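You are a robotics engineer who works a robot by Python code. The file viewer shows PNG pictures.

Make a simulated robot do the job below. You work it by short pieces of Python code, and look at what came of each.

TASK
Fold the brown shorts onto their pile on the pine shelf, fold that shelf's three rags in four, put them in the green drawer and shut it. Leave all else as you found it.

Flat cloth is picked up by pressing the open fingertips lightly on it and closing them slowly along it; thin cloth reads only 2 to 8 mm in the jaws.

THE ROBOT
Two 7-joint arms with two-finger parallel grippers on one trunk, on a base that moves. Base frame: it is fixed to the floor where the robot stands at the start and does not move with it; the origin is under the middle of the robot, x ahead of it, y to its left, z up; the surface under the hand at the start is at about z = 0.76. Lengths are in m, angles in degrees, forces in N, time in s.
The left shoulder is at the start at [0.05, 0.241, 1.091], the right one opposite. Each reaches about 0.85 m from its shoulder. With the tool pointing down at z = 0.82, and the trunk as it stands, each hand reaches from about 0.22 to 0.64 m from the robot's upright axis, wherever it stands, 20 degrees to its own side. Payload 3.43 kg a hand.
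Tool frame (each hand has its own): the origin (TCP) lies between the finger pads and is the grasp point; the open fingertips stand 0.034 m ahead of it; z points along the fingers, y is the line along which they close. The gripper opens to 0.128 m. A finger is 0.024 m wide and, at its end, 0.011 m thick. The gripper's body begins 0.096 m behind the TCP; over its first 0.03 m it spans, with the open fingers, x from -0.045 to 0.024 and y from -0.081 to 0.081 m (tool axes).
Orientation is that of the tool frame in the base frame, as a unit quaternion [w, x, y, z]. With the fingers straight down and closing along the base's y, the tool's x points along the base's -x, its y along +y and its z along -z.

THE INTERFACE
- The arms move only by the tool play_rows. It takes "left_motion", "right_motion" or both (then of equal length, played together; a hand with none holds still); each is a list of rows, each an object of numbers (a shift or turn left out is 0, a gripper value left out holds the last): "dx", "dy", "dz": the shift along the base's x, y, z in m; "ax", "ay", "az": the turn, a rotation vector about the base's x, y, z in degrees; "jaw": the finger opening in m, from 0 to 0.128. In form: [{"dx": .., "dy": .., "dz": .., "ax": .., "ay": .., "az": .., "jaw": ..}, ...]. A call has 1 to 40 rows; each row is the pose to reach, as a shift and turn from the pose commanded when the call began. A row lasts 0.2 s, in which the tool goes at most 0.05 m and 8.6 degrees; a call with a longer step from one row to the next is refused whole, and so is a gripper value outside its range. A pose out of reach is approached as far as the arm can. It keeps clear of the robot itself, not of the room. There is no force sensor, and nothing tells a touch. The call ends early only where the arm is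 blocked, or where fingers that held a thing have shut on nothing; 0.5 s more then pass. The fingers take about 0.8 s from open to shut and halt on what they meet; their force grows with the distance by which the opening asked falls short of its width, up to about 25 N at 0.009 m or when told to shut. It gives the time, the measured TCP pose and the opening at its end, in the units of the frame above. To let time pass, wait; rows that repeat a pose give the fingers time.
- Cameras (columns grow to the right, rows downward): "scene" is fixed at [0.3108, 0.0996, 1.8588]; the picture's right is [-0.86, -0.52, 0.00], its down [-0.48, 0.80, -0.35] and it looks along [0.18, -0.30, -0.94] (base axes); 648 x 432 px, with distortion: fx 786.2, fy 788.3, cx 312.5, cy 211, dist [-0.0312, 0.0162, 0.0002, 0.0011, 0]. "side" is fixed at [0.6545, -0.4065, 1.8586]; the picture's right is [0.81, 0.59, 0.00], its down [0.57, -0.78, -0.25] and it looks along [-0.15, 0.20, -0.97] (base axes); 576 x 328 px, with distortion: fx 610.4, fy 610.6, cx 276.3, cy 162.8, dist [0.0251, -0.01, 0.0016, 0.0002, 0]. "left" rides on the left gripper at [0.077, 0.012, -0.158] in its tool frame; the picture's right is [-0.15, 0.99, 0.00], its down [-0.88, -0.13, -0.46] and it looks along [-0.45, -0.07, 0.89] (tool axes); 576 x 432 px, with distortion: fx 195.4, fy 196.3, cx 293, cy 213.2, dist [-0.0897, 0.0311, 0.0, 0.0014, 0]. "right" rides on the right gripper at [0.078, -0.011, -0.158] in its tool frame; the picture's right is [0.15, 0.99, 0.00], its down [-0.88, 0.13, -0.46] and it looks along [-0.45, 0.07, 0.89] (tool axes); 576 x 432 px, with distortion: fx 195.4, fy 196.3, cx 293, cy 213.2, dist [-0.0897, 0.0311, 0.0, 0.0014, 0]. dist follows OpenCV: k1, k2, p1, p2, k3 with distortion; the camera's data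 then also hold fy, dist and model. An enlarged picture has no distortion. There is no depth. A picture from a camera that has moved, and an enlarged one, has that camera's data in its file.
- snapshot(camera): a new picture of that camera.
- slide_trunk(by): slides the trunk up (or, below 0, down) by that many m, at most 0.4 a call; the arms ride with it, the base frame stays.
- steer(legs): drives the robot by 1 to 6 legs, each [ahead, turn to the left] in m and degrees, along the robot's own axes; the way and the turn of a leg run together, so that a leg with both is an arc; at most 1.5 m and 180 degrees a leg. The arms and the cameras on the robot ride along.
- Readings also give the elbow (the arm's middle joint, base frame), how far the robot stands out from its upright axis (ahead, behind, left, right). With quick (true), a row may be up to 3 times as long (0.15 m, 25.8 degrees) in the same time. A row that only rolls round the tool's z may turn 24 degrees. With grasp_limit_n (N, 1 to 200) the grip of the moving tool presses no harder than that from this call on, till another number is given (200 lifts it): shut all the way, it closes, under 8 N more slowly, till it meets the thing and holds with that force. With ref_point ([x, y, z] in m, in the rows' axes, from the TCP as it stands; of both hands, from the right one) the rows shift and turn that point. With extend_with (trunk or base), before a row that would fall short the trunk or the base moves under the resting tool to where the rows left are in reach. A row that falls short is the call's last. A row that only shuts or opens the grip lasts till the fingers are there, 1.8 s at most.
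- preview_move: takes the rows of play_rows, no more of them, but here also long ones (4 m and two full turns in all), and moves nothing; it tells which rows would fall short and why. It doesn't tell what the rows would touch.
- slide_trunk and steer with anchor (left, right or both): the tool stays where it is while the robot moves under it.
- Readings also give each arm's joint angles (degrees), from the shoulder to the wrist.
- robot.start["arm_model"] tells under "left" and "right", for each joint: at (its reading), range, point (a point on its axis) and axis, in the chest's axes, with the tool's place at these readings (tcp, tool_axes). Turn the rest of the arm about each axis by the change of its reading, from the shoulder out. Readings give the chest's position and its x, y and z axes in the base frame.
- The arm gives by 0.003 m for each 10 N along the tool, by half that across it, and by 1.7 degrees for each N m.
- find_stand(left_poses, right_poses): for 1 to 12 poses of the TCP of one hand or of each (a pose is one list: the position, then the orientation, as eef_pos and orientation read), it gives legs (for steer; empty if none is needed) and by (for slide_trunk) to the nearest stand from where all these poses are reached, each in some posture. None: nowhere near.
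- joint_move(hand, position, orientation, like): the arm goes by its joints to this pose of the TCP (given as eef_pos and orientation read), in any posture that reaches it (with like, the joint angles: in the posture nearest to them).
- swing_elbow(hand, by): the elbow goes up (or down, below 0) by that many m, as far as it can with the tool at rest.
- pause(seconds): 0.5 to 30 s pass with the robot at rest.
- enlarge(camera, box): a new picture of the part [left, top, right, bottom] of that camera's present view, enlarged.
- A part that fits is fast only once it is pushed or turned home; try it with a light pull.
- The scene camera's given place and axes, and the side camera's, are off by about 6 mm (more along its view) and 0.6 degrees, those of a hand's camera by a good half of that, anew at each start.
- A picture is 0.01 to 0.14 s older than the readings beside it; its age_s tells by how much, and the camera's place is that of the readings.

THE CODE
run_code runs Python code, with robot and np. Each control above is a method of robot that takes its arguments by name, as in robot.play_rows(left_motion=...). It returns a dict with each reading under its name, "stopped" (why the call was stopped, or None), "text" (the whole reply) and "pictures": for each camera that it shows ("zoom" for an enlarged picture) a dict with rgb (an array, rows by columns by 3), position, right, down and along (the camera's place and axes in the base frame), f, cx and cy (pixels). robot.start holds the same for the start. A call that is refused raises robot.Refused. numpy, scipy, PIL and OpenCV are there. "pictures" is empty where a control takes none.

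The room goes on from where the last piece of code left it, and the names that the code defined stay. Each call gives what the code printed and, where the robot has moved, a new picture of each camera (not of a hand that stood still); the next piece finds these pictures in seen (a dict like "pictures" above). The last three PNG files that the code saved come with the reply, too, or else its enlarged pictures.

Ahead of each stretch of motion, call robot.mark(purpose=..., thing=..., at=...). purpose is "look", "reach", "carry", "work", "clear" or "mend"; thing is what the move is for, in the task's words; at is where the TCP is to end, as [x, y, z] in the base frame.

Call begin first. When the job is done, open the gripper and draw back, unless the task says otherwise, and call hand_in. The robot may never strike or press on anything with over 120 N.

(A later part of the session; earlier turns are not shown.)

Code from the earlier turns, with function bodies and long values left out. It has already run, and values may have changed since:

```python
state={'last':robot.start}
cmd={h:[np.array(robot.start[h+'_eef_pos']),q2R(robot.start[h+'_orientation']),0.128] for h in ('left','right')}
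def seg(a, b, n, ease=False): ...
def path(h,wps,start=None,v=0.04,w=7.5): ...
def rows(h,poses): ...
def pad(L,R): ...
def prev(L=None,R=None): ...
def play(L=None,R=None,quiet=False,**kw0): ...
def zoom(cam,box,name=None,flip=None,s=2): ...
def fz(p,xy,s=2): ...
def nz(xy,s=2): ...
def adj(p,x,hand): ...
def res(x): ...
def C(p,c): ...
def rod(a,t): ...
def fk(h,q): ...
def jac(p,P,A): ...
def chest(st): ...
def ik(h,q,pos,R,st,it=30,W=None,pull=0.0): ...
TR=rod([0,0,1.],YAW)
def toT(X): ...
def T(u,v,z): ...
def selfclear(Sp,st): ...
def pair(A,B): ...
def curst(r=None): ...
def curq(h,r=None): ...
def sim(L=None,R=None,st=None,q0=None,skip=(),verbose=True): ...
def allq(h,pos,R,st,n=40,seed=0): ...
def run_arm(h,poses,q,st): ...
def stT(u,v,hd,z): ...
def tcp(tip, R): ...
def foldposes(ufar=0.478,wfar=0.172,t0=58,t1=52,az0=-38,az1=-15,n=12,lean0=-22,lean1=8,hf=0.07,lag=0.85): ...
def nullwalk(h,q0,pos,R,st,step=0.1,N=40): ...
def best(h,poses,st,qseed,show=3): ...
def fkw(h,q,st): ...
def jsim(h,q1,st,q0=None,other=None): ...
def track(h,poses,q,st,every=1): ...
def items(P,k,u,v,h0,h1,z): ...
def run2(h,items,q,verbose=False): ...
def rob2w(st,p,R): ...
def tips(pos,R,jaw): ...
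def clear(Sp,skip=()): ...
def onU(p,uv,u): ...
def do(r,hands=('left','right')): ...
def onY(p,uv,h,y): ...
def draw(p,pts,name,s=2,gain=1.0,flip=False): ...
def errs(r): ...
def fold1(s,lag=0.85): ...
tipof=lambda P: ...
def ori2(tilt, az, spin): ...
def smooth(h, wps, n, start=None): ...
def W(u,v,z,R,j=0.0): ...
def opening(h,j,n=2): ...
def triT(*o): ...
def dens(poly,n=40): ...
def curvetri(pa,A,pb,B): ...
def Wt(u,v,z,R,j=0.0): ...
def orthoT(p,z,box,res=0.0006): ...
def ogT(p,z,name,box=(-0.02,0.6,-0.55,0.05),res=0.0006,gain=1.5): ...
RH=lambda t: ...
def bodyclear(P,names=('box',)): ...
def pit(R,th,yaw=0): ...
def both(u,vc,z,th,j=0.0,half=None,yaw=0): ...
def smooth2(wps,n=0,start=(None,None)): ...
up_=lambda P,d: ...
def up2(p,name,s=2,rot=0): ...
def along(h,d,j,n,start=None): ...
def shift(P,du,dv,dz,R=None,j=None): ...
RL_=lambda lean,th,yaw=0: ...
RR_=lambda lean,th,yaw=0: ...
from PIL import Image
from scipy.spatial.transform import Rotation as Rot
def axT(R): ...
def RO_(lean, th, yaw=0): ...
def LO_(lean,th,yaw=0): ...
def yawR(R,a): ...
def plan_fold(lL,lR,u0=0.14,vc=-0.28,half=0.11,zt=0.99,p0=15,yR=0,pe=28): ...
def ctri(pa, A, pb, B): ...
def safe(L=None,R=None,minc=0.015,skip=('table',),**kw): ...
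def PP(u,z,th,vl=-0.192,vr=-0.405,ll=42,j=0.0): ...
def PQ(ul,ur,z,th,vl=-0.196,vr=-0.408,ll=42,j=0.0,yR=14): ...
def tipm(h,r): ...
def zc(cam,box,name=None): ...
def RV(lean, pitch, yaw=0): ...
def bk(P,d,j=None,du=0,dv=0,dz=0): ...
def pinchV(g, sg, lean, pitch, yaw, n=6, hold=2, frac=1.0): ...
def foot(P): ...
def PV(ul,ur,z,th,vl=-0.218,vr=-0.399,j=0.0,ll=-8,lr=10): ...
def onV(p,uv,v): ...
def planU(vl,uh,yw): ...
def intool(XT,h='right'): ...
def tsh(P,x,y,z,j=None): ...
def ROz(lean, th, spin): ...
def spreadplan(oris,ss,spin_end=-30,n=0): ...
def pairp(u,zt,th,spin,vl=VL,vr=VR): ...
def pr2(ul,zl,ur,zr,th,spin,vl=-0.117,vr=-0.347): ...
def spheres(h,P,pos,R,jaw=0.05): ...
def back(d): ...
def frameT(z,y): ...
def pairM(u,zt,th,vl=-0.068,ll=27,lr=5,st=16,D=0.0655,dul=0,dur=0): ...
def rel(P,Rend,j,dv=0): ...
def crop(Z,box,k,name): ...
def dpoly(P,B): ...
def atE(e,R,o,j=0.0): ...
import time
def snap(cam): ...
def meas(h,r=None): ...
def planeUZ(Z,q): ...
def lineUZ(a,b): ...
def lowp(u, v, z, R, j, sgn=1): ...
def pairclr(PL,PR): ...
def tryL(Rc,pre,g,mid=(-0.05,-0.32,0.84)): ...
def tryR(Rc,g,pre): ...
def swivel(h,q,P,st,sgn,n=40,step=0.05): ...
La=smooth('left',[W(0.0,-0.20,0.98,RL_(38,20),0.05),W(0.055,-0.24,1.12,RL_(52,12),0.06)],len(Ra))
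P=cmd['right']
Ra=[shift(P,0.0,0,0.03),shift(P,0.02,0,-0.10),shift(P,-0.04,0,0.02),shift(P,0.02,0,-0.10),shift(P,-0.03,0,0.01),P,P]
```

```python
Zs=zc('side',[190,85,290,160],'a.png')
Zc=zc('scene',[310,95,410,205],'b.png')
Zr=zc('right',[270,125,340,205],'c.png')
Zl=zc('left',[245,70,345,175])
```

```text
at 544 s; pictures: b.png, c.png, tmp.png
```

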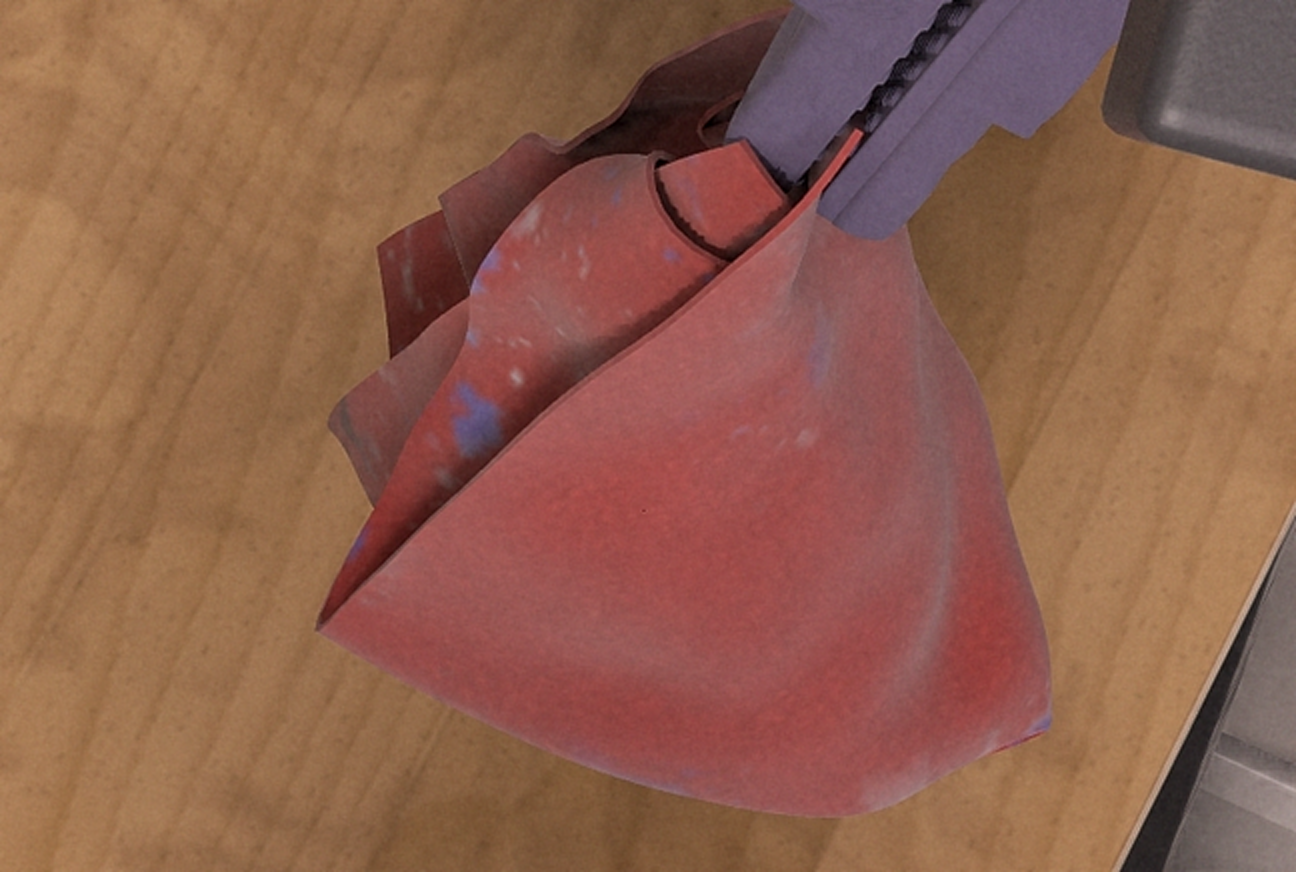

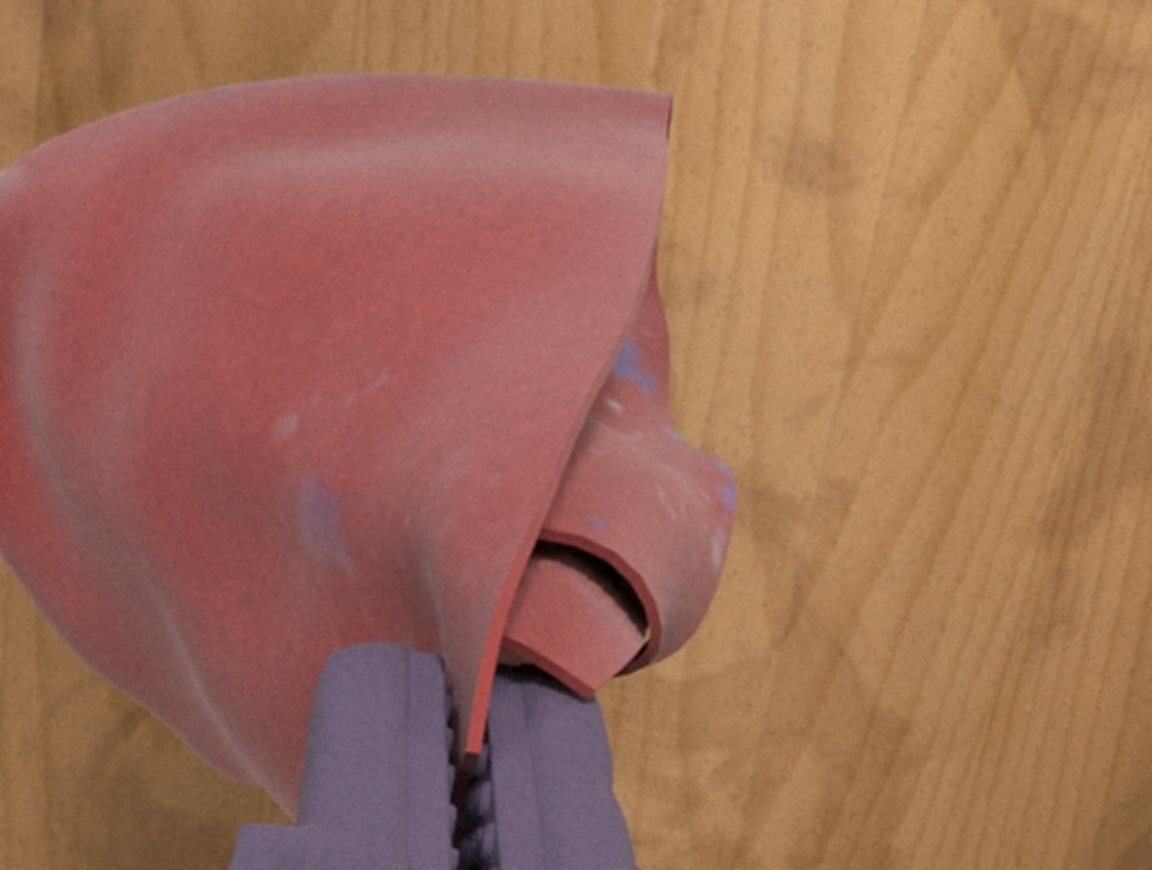

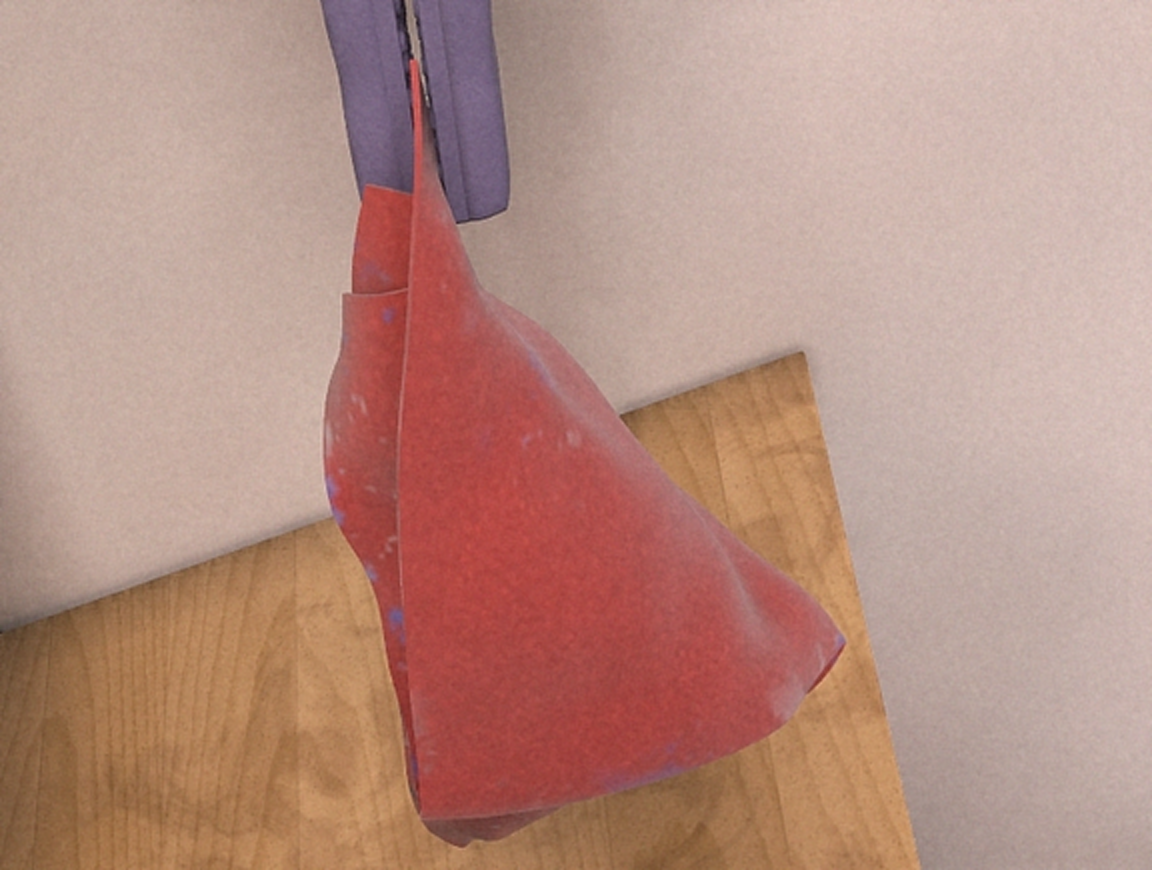

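```python
print('F',triT((Zc,nz((318,629))),(Zr,nz((670,97))),(Zl,nz((421,816)))))
print('exit',triT((Zc,nz((858,132))),(Zr,nz((474,752))),(Zl,nz((414,62)))))
print('C',triT((Zc,nz((745,141))),(Zr,nz((592,695))),(Zl,nz((367,186)))))
print('blue',triT((Zc,nz((480,428))),(Zr,nz((630,358))),(Zl,nz((397,617)))))
print('centre',triT((Zc,nz((1045,724))),(Zl,nz((841,641)))))
print('spot',triT((Zc,nz((806,437))),(Zr,nz((286,427))),(Zl,nz((573,438)))))
print('blue small',triT((Zc,nz((670,255))),(Zr,nz((598,522))),(Zl,nz((388,316)))))
print('blue edge',triT((Zc,nz((492,260))),(Zr,nz((728,495))),(Zl,nz((333,487)))))
Image.open('a.png').save('a2.png')
```

```text
F (array([ 0.1028, -0.346 ,  1.0454]), array([0.0006, 0.0011, 0.0005]))
exit (array([ 0.0522, -0.3924,  1.1604]), array([0.0002, 0.0005, 0.0003]))
C (array([ 0.0667, -0.3918,  1.1461]), array([0.0003, 0.0004, 0.0005]))
blue (array([ 0.0925, -0.3727,  1.0745]), array([0.0012, 0.0012, 0.0021]))
centre (array([ 0.0093, -0.3965,  1.0041]), array([0.0005, 0.0005]))
spot (array([ 0.0483, -0.3813,  1.0949]), array([0.0003, 0.0008, 0.0006]))
blue small (array([ 0.0702, -0.3801,  1.1314]), array([0.0004, 0.0007, 0.0003]))
blue edge (array([ 0.0959, -0.383 ,  1.1011]), array([0.0005, 0.0006, 0.0001]))
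at 544 s; pictures: a2.png
```

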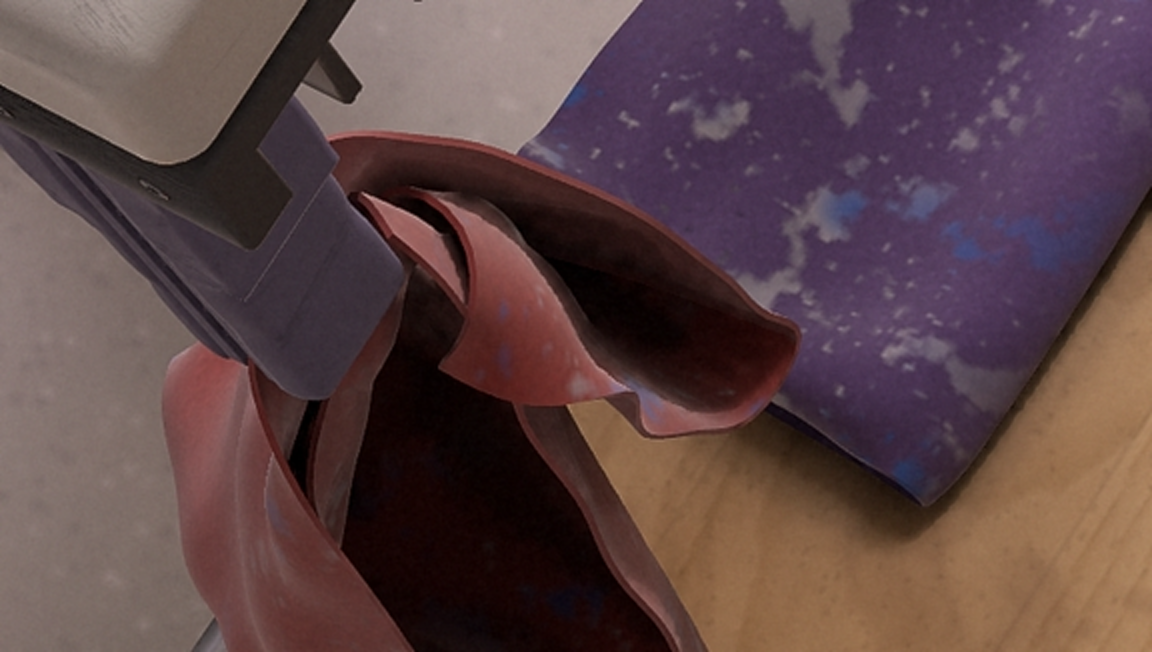

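```python
E=[o[0] for o in ctri(Zc,[(790,215),(700,295),(600,370),(500,452),(410,540)],Zs,[(330,138),(400,133),(480,148),(560,175),(650,220),(720,270),(790,320)])]
P=cmd['right']; piv=tipof(P); Rz=Rot.from_euler('z',62,degrees=True); dsh=TR@np.array([0.02,0.02,-0.01])
def mv(XT): return toT(piv+dsh+Rz.apply(T(*XT)-piv))
Q=(piv+dsh+Rz.apply(P[0]-piv),Rz*P[1],0.0)
for x in E+[np.array([0.1028,-0.346,1.0454]),np.array([0.0483,-0.3813,1.0949]),np.array([0.0925,-0.3727,1.0745]),np.array([0.0959,-0.383,1.1011]),np.array([0.0093,-0.3965,1.0041])]: print(mv(x).round(3),round(np.linalg.norm(x-[0.0522,-0.3924,1.1604]),3))
Rg=RL_(56,4,0); e3=mv(E[3])
B=atE(e3+np.array([0,0.045*0.83,0.045*0.56]),Rg,np.array([0,0,-0.016]),0.03)
La,Ra=smooth2([(B,Q)],11)
G=atE(e3,Rg,np.array([0,0,-0.016]),0.03)
q=sim(L=La+seg(B,G,3),R=Ra+[Q]*3,skip=('red',)); p=prev(L=La+seg(B,G,3),R=Ra+[Q]*3)
```

```text
(790, 215) [ 0.057 -0.386  1.144] 0.0
(700, 295) [ 0.065 -0.378  1.13 ] 0.0
(600, 370) [ 0.074 -0.37   1.113] 0.0
(500, 452) [ 0.085 -0.363  1.092] 0.0
(410, 540) [ 0.094 -0.356  1.065] 0.0
[ 0.058 -0.381  1.134] 0.019
[ 0.054 -0.371  1.12 ] 0.036
[ 0.051 -0.358  1.103] 0.057
[ 0.05  -0.346  1.082] 0.082
[ 0.049 -0.335  1.055] 0.111
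[ 0.044 -0.322  1.035] 0.134
[ 0.049 -0.387  1.085] 0.067
[ 0.062 -0.344  1.064] 0.097
[ 0.073 -0.346  1.091] 0.074
[ 0.044 -0.428  0.994] 0.162
{'pair': (0.038, 13)} n 14
  q {'left': array([ 76.,  15., -68.,  75., -78.,  55., -41.]), 'right': array([  98.,   31.,  -73.,   66.,  -84.,  100., -117.])}
every row is in reach
at 544 s; pictures: scene, side
```

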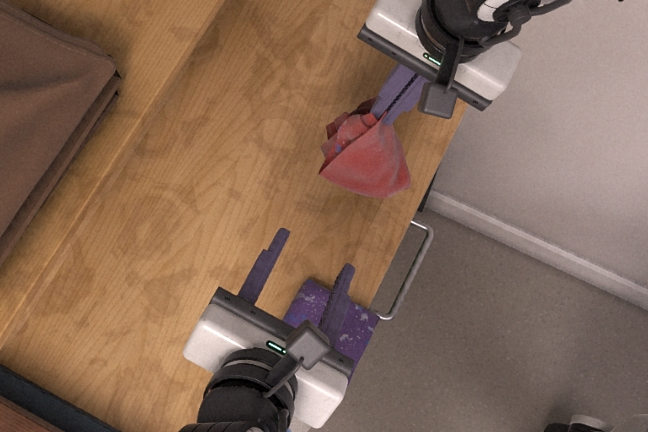

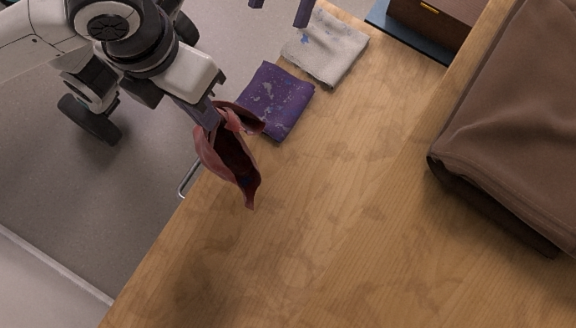

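```python
robot.mark(purpose='mend',thing='red rag',at=[float(x) for x in B[0]])
r=play(L=La,R=Ra); time.sleep(2.8)
Zl=zc('left',[235,110,355,230],'a.png')
Zs=zc('side',[180,60,310,190],'b.png')
Zc=zc('scene',[310,110,440,260],'c.png')
```

```text
t 546.8 stopped None base [-0.1286, -0.0897, 1.7] chest [-0.1285, -0.0858, 1.2246] out [0.62, 0.28, 0.41, 0.45]
  left [0.4217, -0.1515, 1.1162] z_t [ 0.1  -0.82 -0.56] gap 0.0294 elbow [0.204, 0.257, 1.168] q [77.5, 20.9, -65.8, 78.8, -75.5, 58.7, -40.4]
  right [0.4568, -0.253, 1.1481] z_t [ 0.07  0.24 -0.97] gap 0.0021 elbow [0.205, -0.459, 1.265] q [97.2, 30.4, -72.3, 65.1, -84.4, 100.5, -117.4]
at 548 s; pictures: scene, right, left, side, a.png, b.png, c.png
```

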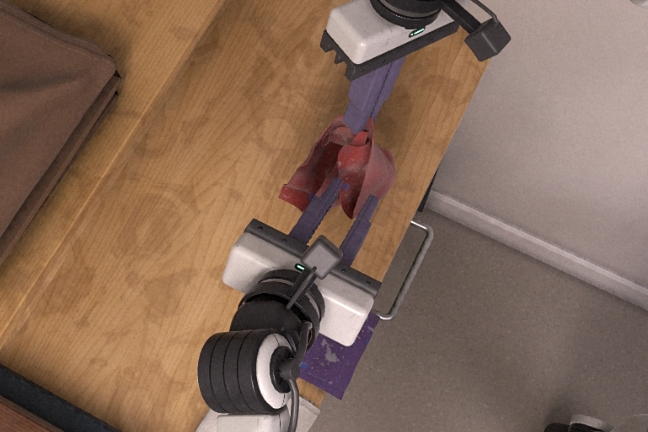

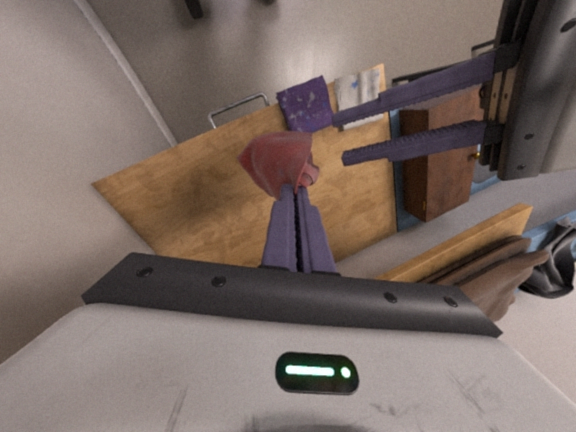

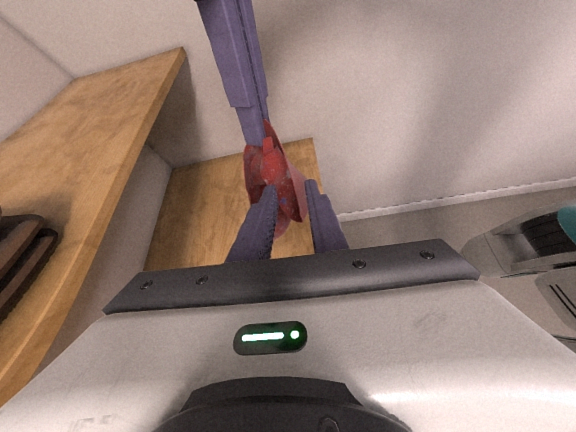

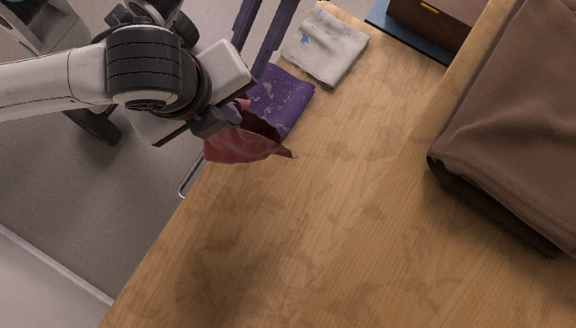

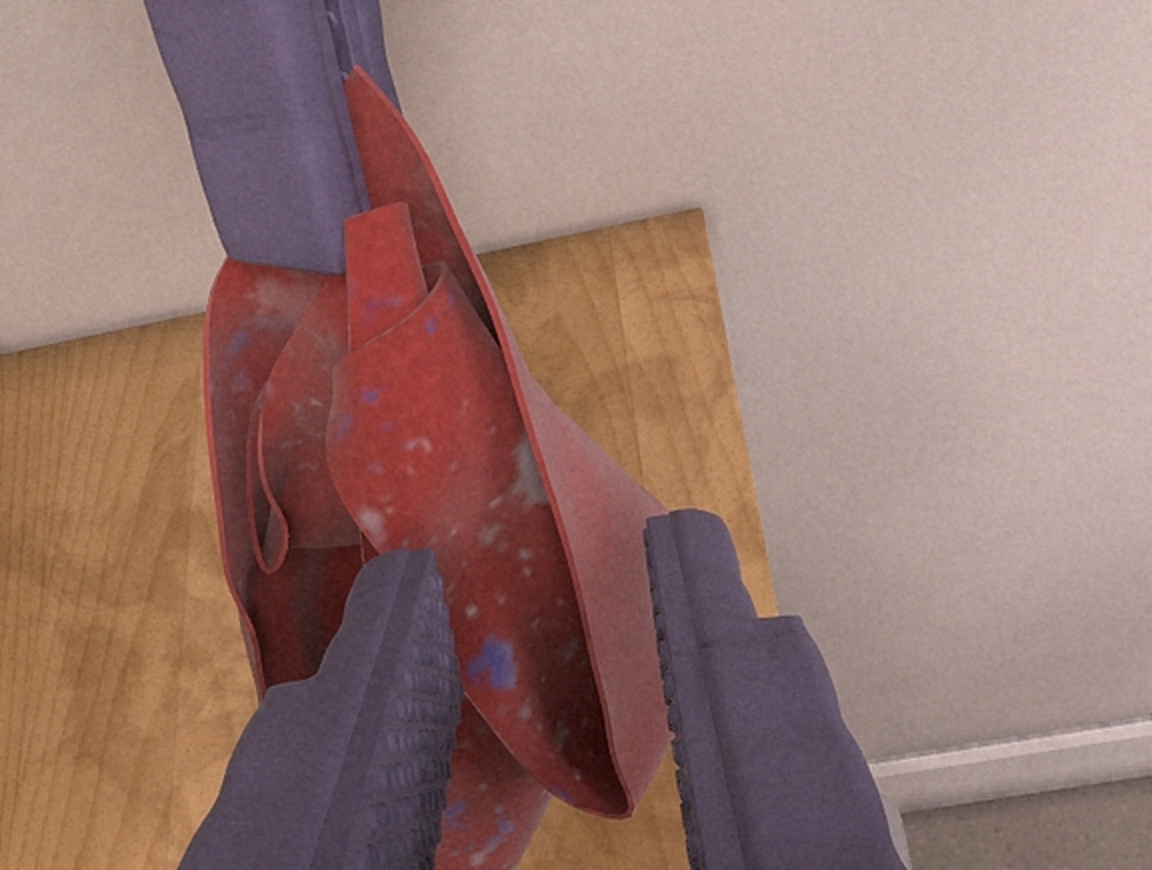

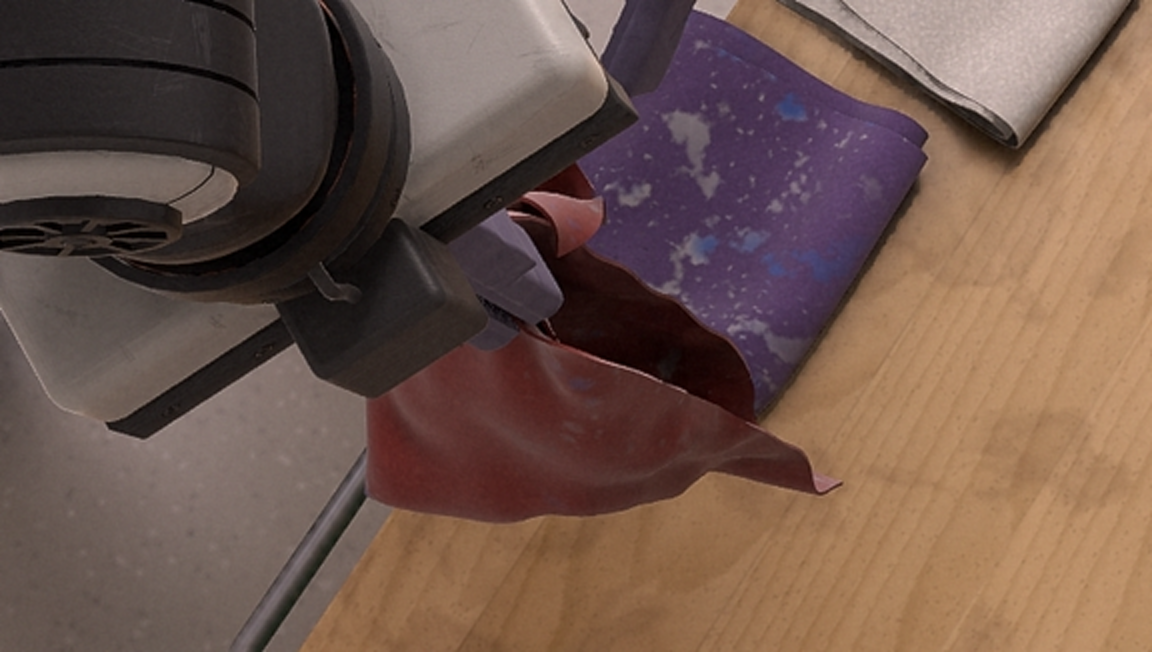

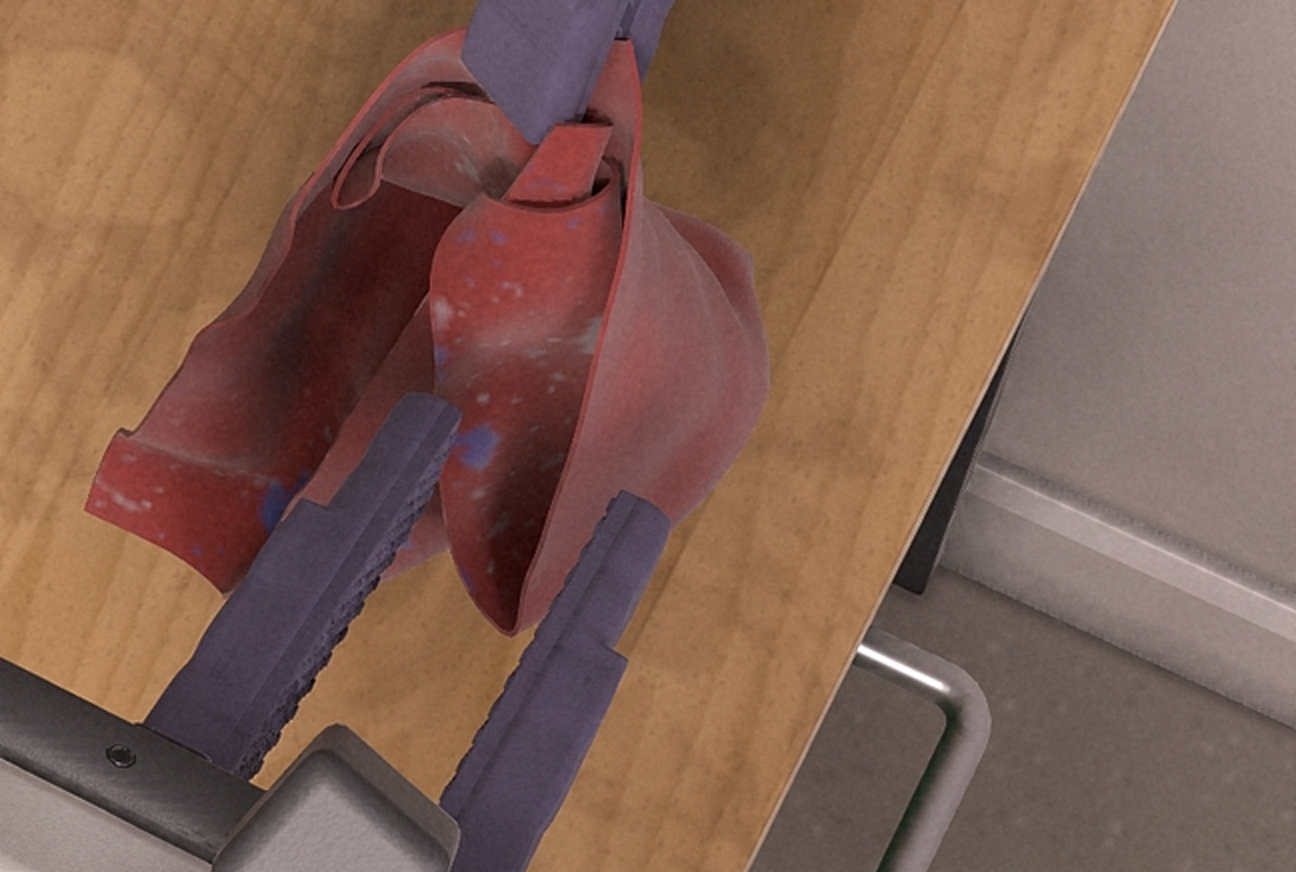

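```python
def bright(Z,box,name,g=0.55,s=2):
    a=np.array(Z['rgb']).astype(float)/255; l,t,r_,b=[int(v/2) for v in box]
    im=Image.fromarray((255*a[t:b,l:r_]**g).astype(np.uint8)); im=im.resize((im.width*2*s,im.height*2*s),Image.BICUBIC); im.save(name)
Zl3=zc('left',[225,125,321,221]); bright(Zl3,(300,100,900,860),'a.png',s=1)
Zc3=zc('scene',[275,115,383,215]); bright(Zc3,(100,60,1200,860),'b.png',s=1)
```

```text
at 548 s; pictures: a.png, tmp.png, b.png
```

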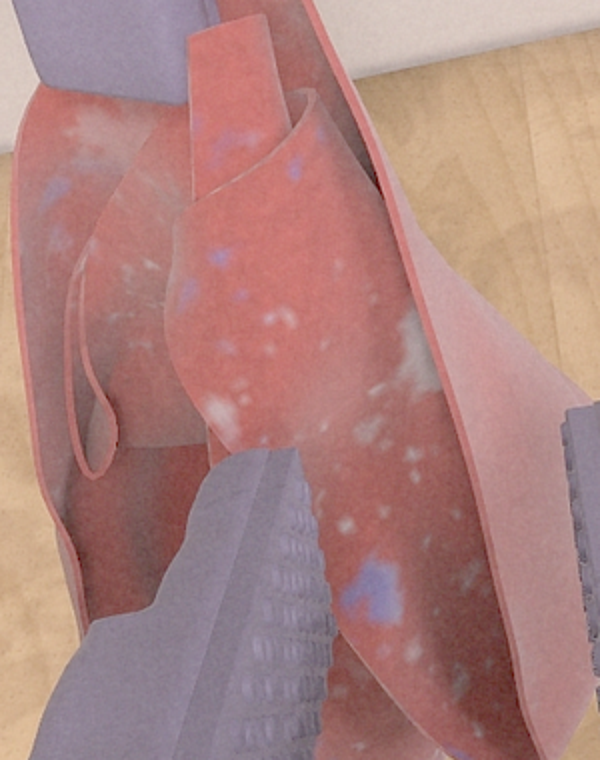

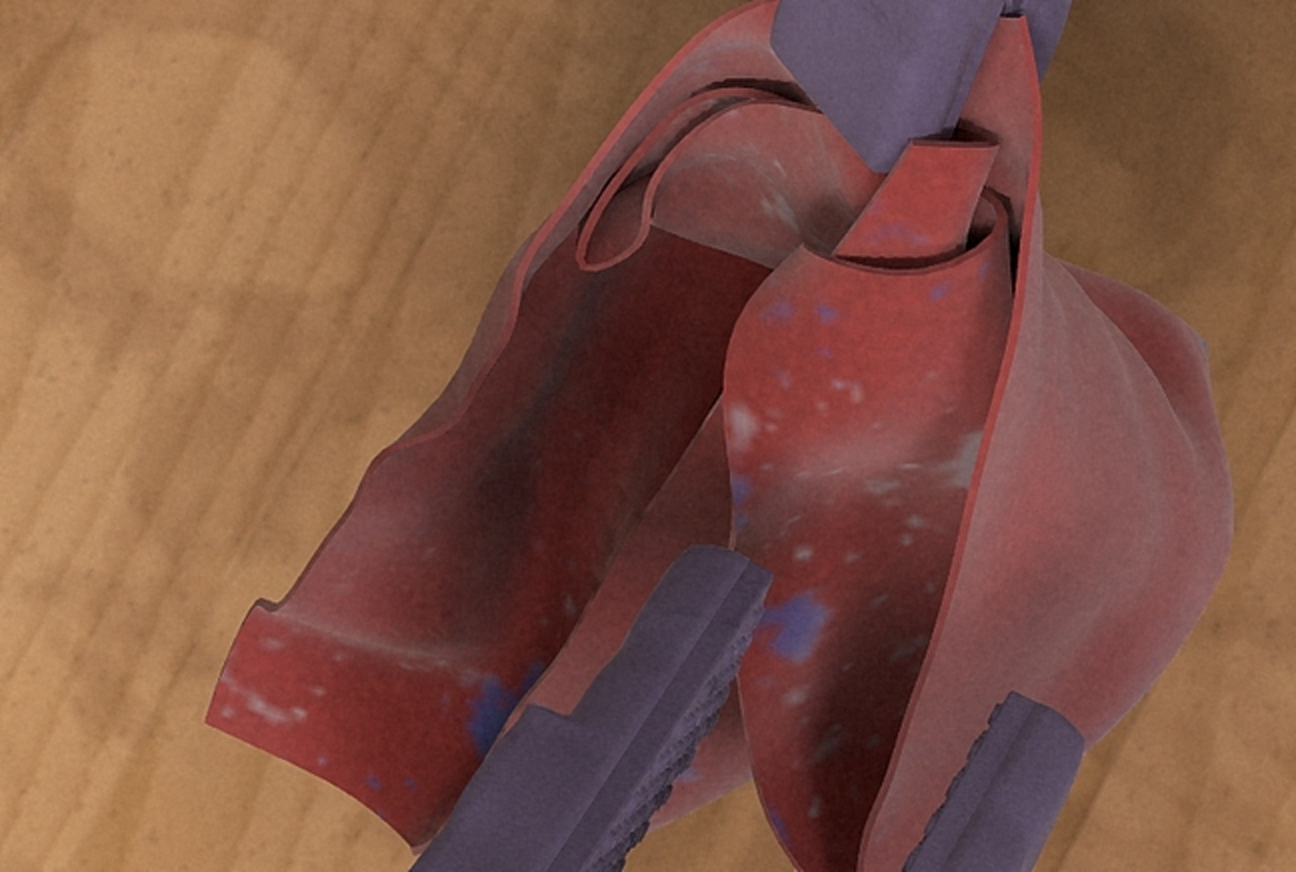

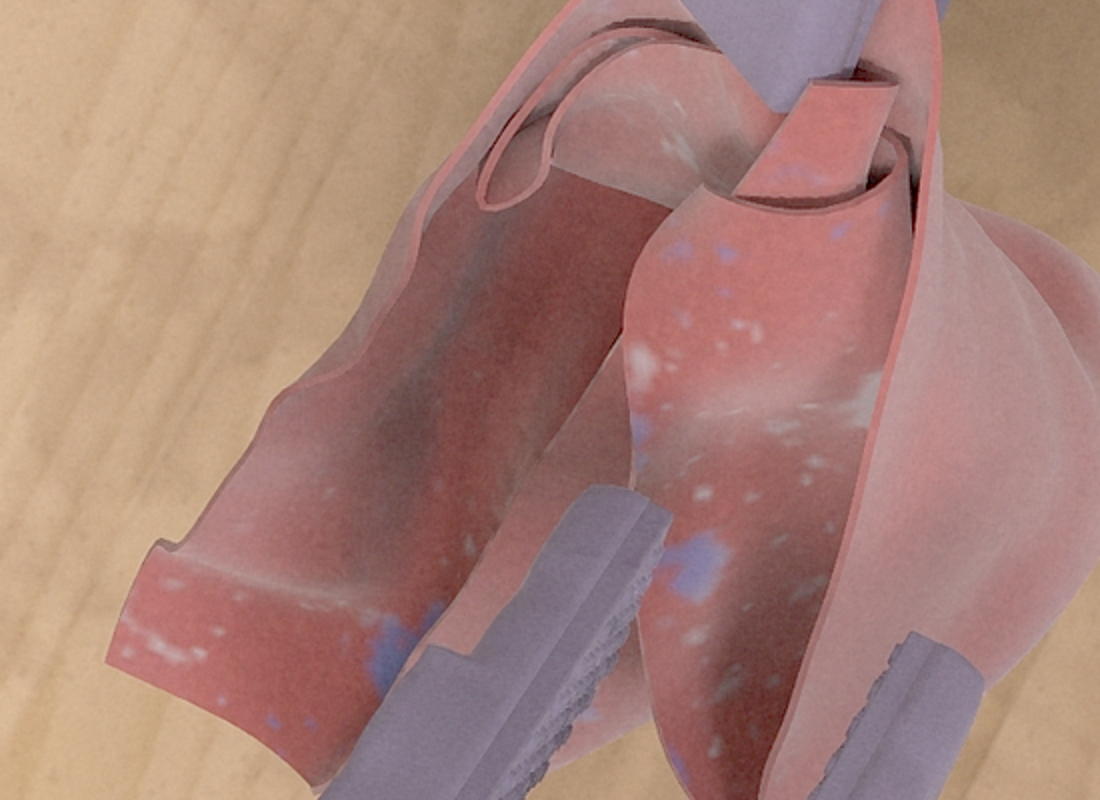

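```python
E2=[o[0] for o in ctri(Zl,[(500,325),(540,460),(570,560),(597,680)],Zc,[(632,45),(640,130),(628,225),(603,330),(580,440),(545,540),(520,625)])]
print(triT((Zl,nz((626,815))),(Zc,nz((514,632)))),triT((Zl,nz((492,664))),(Zc,nz((474,446)))))
for x in E2: print(intool(x,'left'))
```

```text
(500, 325) [ 0.054 -0.37   1.114] 0.0
(540, 460) [ 0.054 -0.363  1.088] 0.0
(570, 560) [ 0.053 -0.359  1.064] 0.0
(597, 680) [ 0.057 -0.367  1.008] 0.0
(array([ 0.0497, -0.3198,  1.0344]), array([0.0013, 0.0013])) (array([ 0.068 , -0.3381,  1.0665]), array([0.0007, 0.0007]))
[ 0.0398 -0.0052  0.0311]
[ 0.0151 -0.0026  0.0395]
[-0.0071 -0.0004  0.05  ]
[-0.049  -0.      0.0875]
at 548 s; pictures: none, as the robot has not moved
```

```python
G=atE((0.0505,-0.345,1.083),Rg,np.array([0,0,-0.018]),0.02)
P=cmd['left']; La=[(P[0]+(G[0]-P[0])*0.15,Rg,0.02)]; La+=seg(La[-1],G,4)
q=safe(L=La,skip=('table','red'))
robot.mark(purpose='mend',thing='red rag',at=[float(x) for x in G[0]])
r=play(L=La); assert not state['bad']
Zl0=zc('left',[235,110,355,230],'a.png')
r=play(L=[(G[0],Rg,0.0)],grasp_limit_n=1.5)
Zl=zc('left',[235,110,355,230],'b.png')
Zc=zc('scene',[290,100,430,240],'c.png')
```

```text
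{'pair': (0.037, 4)} n 5
  q {'left': array([ 76.,  15., -68.,  75., -78.,  55., -41.]), 'right': array([  97.,   30.,  -72.,   65.,  -84.,  101., -117.])}
t 549.3 stopped None base [-0.1286, -0.0897, 1.7] chest [-0.1285, -0.0858, 1.2246] out [0.62, 0.28, 0.38, 0.45]
  left [0.4254, -0.1895, 1.0913] z_t [ 0.1  -0.82 -0.56] gap 0.0206 elbow [0.21, 0.228, 1.159] q [76.2, 15.2, -68.0, 74.5, -77.9, 55.4, -40.8]
  right [0.4569, -0.2531, 1.1481] z_t [ 0.07  0.24 -0.97] gap 0.0021 elbow [0.205, -0.459, 1.265] q [97.2, 30.4, -72.3, 64.9, -84.4, 100.6, -117.8]
t 550.9 stopped None base [-0.1286, -0.0897, 1.7] chest [-0.1285, -0.0859, 1.2246] out [0.62, 0.28, 0.38, 0.45]
  left [0.4254, -0.1893, 1.0913] z_t [ 0.1  -0.82 -0.56] gap 0.007 elbow [0.21, 0.228, 1.159] q [76.2, 15.2, -68.0, 74.6, -78.0, 55.4, -40.7]
  right [0.4569, -0.2533, 1.148] z_t [ 0.06  0.24 -0.97] gap 0.0021 elbow [0.205, -0.459, 1.265] q [97.2, 30.4, -72.3, 64.9, -84.4, 100.6, -117.8]
at 552 s; pictures: scene, left, side, a.png, b.png, c.png
```

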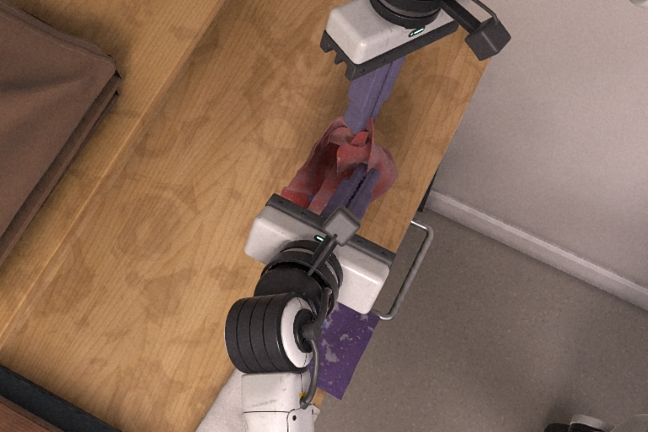

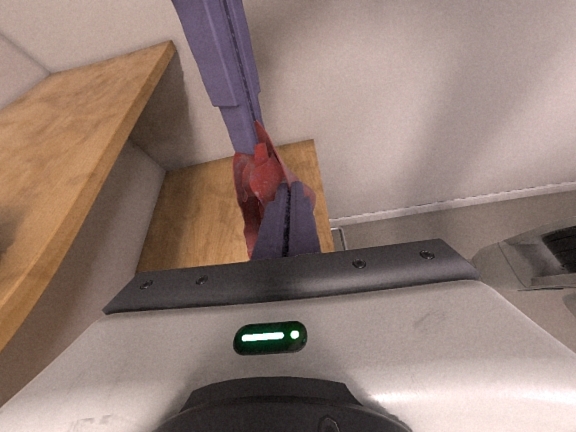

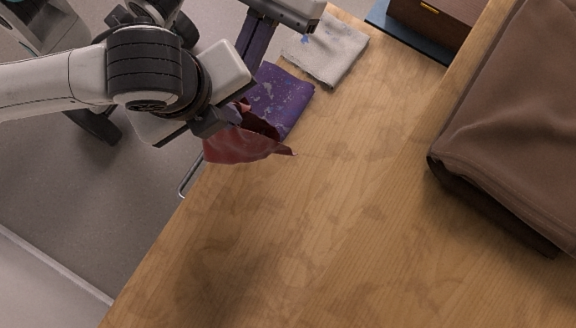

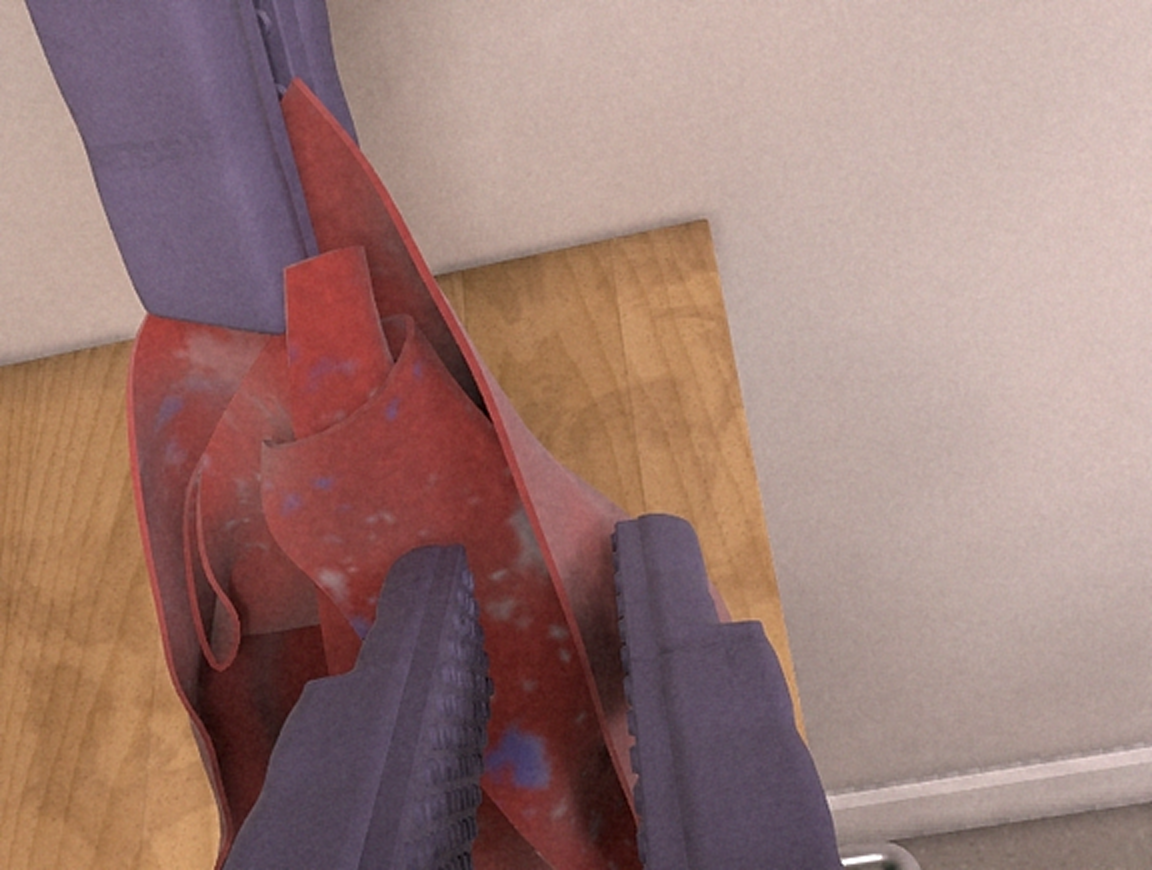

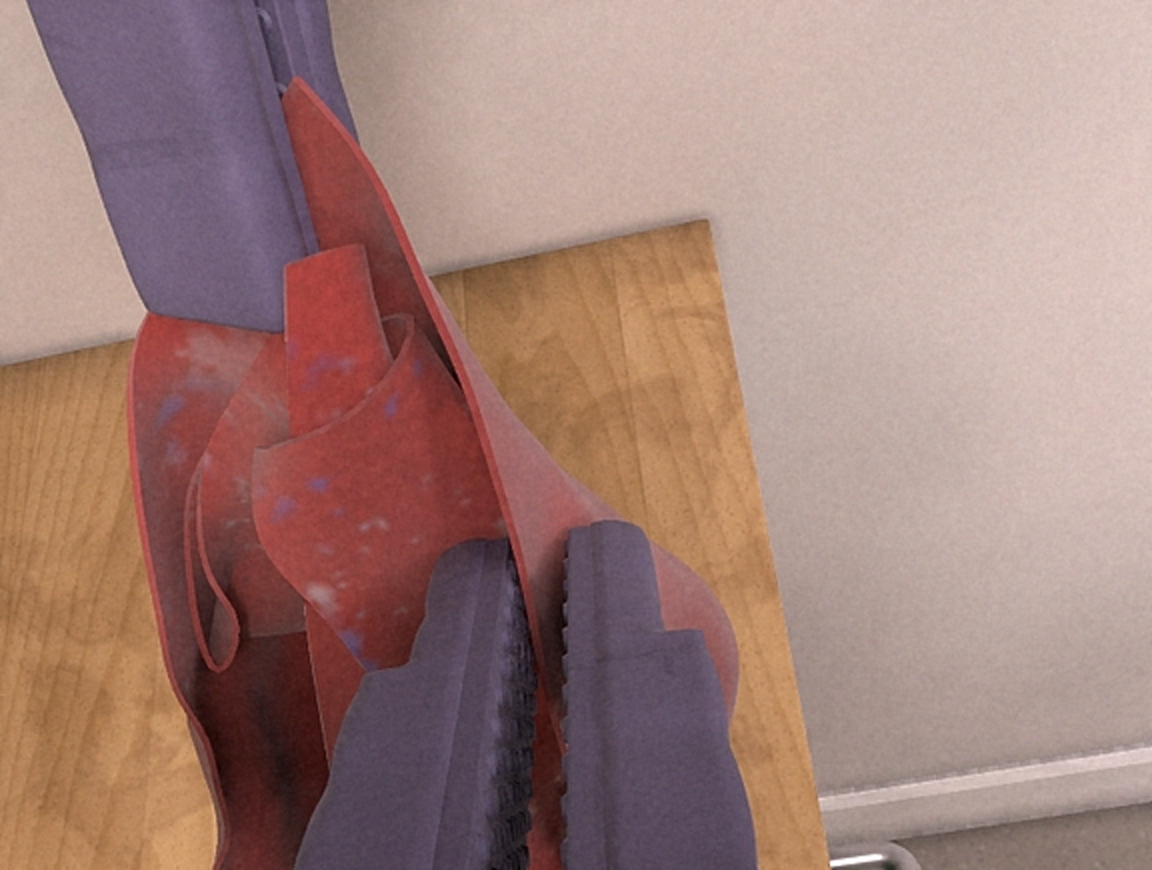

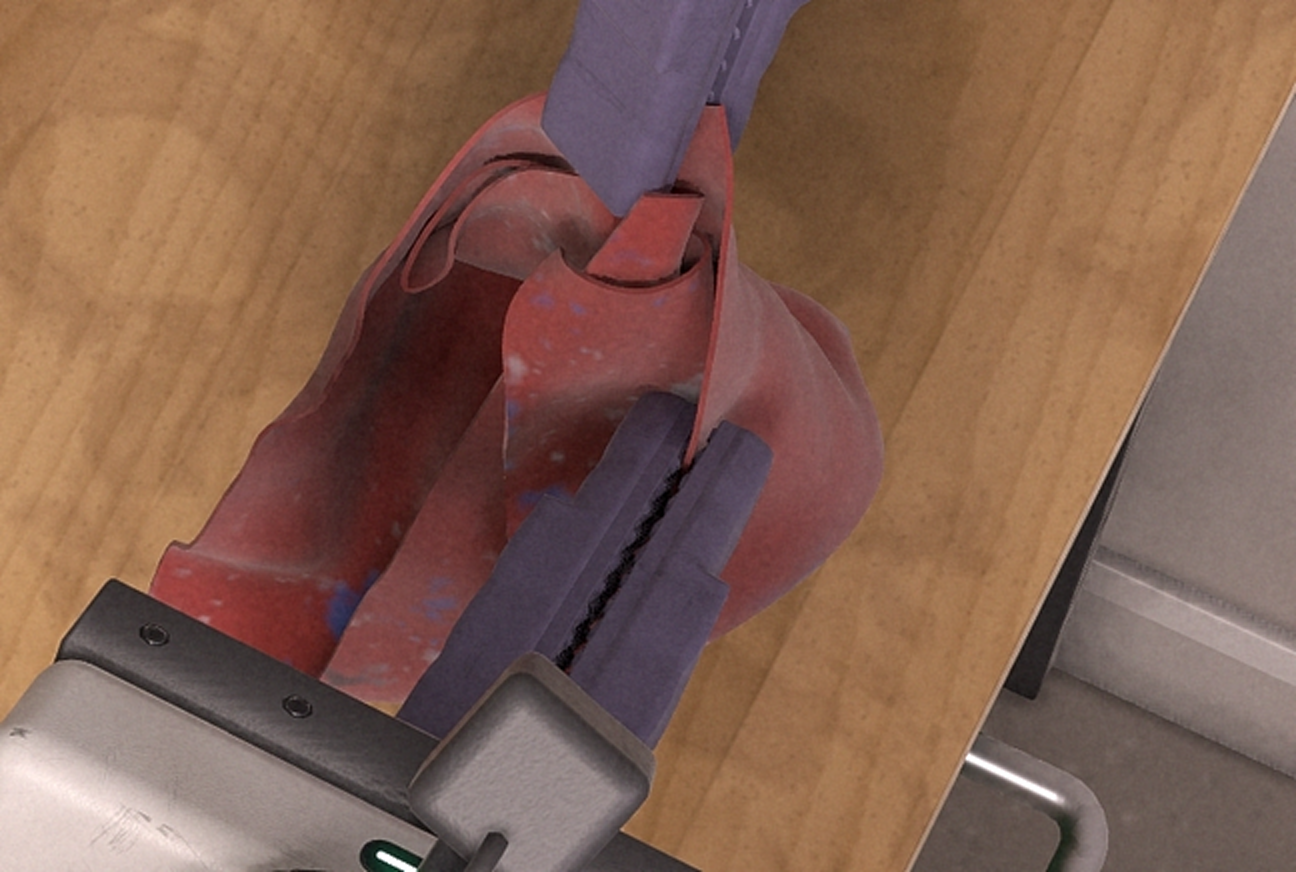

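```python
oR=np.array([0.013,0,-0.036]); oL=np.array([0.012,0,-0.016])
ex=lambda h,o,P=None: toT(tipof(P or cmd[h])+(P or cmd[h])[1].apply(o))
eL=ex('left',oL); eR=ex('right',oR); print(eL,eR,np.linalg.norm(eL-eR))
def pairT(er,D,slope,ll,lr,th=10,yr=0):
    s=np.radians(slope); el=np.array(er)+[0,D*np.cos(s),-D*np.sin(s)]
    return (atE(el,RL_(ll,th,0),oL),atE(er,RR_(lr,th,yr),oR))
D0=np.linalg.norm(eL-eR)
wp=[pairT((0.06,-0.398,1.147),D0+0.004,50,47,12,8,35),pairT((0.06,-0.415,1.135),D0+0.018,28,29,24,10,0)]
L1,R1=smooth2(wp,12)
print([round(np.linalg.norm(ex('left',oL,a)-ex('right',oR,b)),3) for a,b in zip(L1,R1)])
q=safe(L=L1,R=R1,skip=('table','red'),minc=0.012); p=prev(L=L1,R=R1); assert 'every row is in reach' in p['text']
robot.mark(purpose='mend',thing='red rag',at=[float(x) for x in L1[-1][0]])
r=play(L=L1,R=R1); time.sleep(2)
Zl=zc('left',[200,80,390,260],'a.png')
Zs=zc('side',[170,60,320,210],'b.png')
Zr=zc('right',[200,60,400,240],'c.png')
```

```text
[ 0.0499 -0.3534  1.0918] [ 0.0655 -0.3923  1.1503] 0.07200305566449436
[np.float64(0.072), np.float64(0.073), np.float64(0.074), np.float64(0.075), np.float64(0.077), np.float64(0.078), np.float64(0.08), np.float64(0.081), np.float64(0.083), np.float64(0.085), np.float64(0.087), np.float64(0.09)]
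{'pair': (0.042, 0)} n 12
  q {'left': array([ 93.,   7., -79.,  68., -87.,  72., -29.]), 'right': array([ 91.,  44., -69.,  77., -78.,  90., -59.])}
every row is in reach
t 554.7 stopped None base [-0.1286, -0.0897, 1.7] chest [-0.1284, -0.086, 1.2267] out [0.62, 0.28, 0.32, 0.51]
  left [0.4326, -0.1764, 1.1041] z_t [ 0.19 -0.48 -0.86] gap 0.0021 elbow [0.224, 0.182, 1.246] q [92.8, 6.8, -78.7, 68.4, -87.4, 71.1, -28.5]
  right [0.4424, -0.2789, 1.1257] z_t [ 0.12  0.43 -0.9 ] gap 0.0021 elbow [0.168, -0.522, 1.236] q [90.6, 44.2, -70.0, 77.6, -77.7, 89.0, -59.6]
at 555 s; pictures: scene, right, left, side, a.png, b.png, c.png
```

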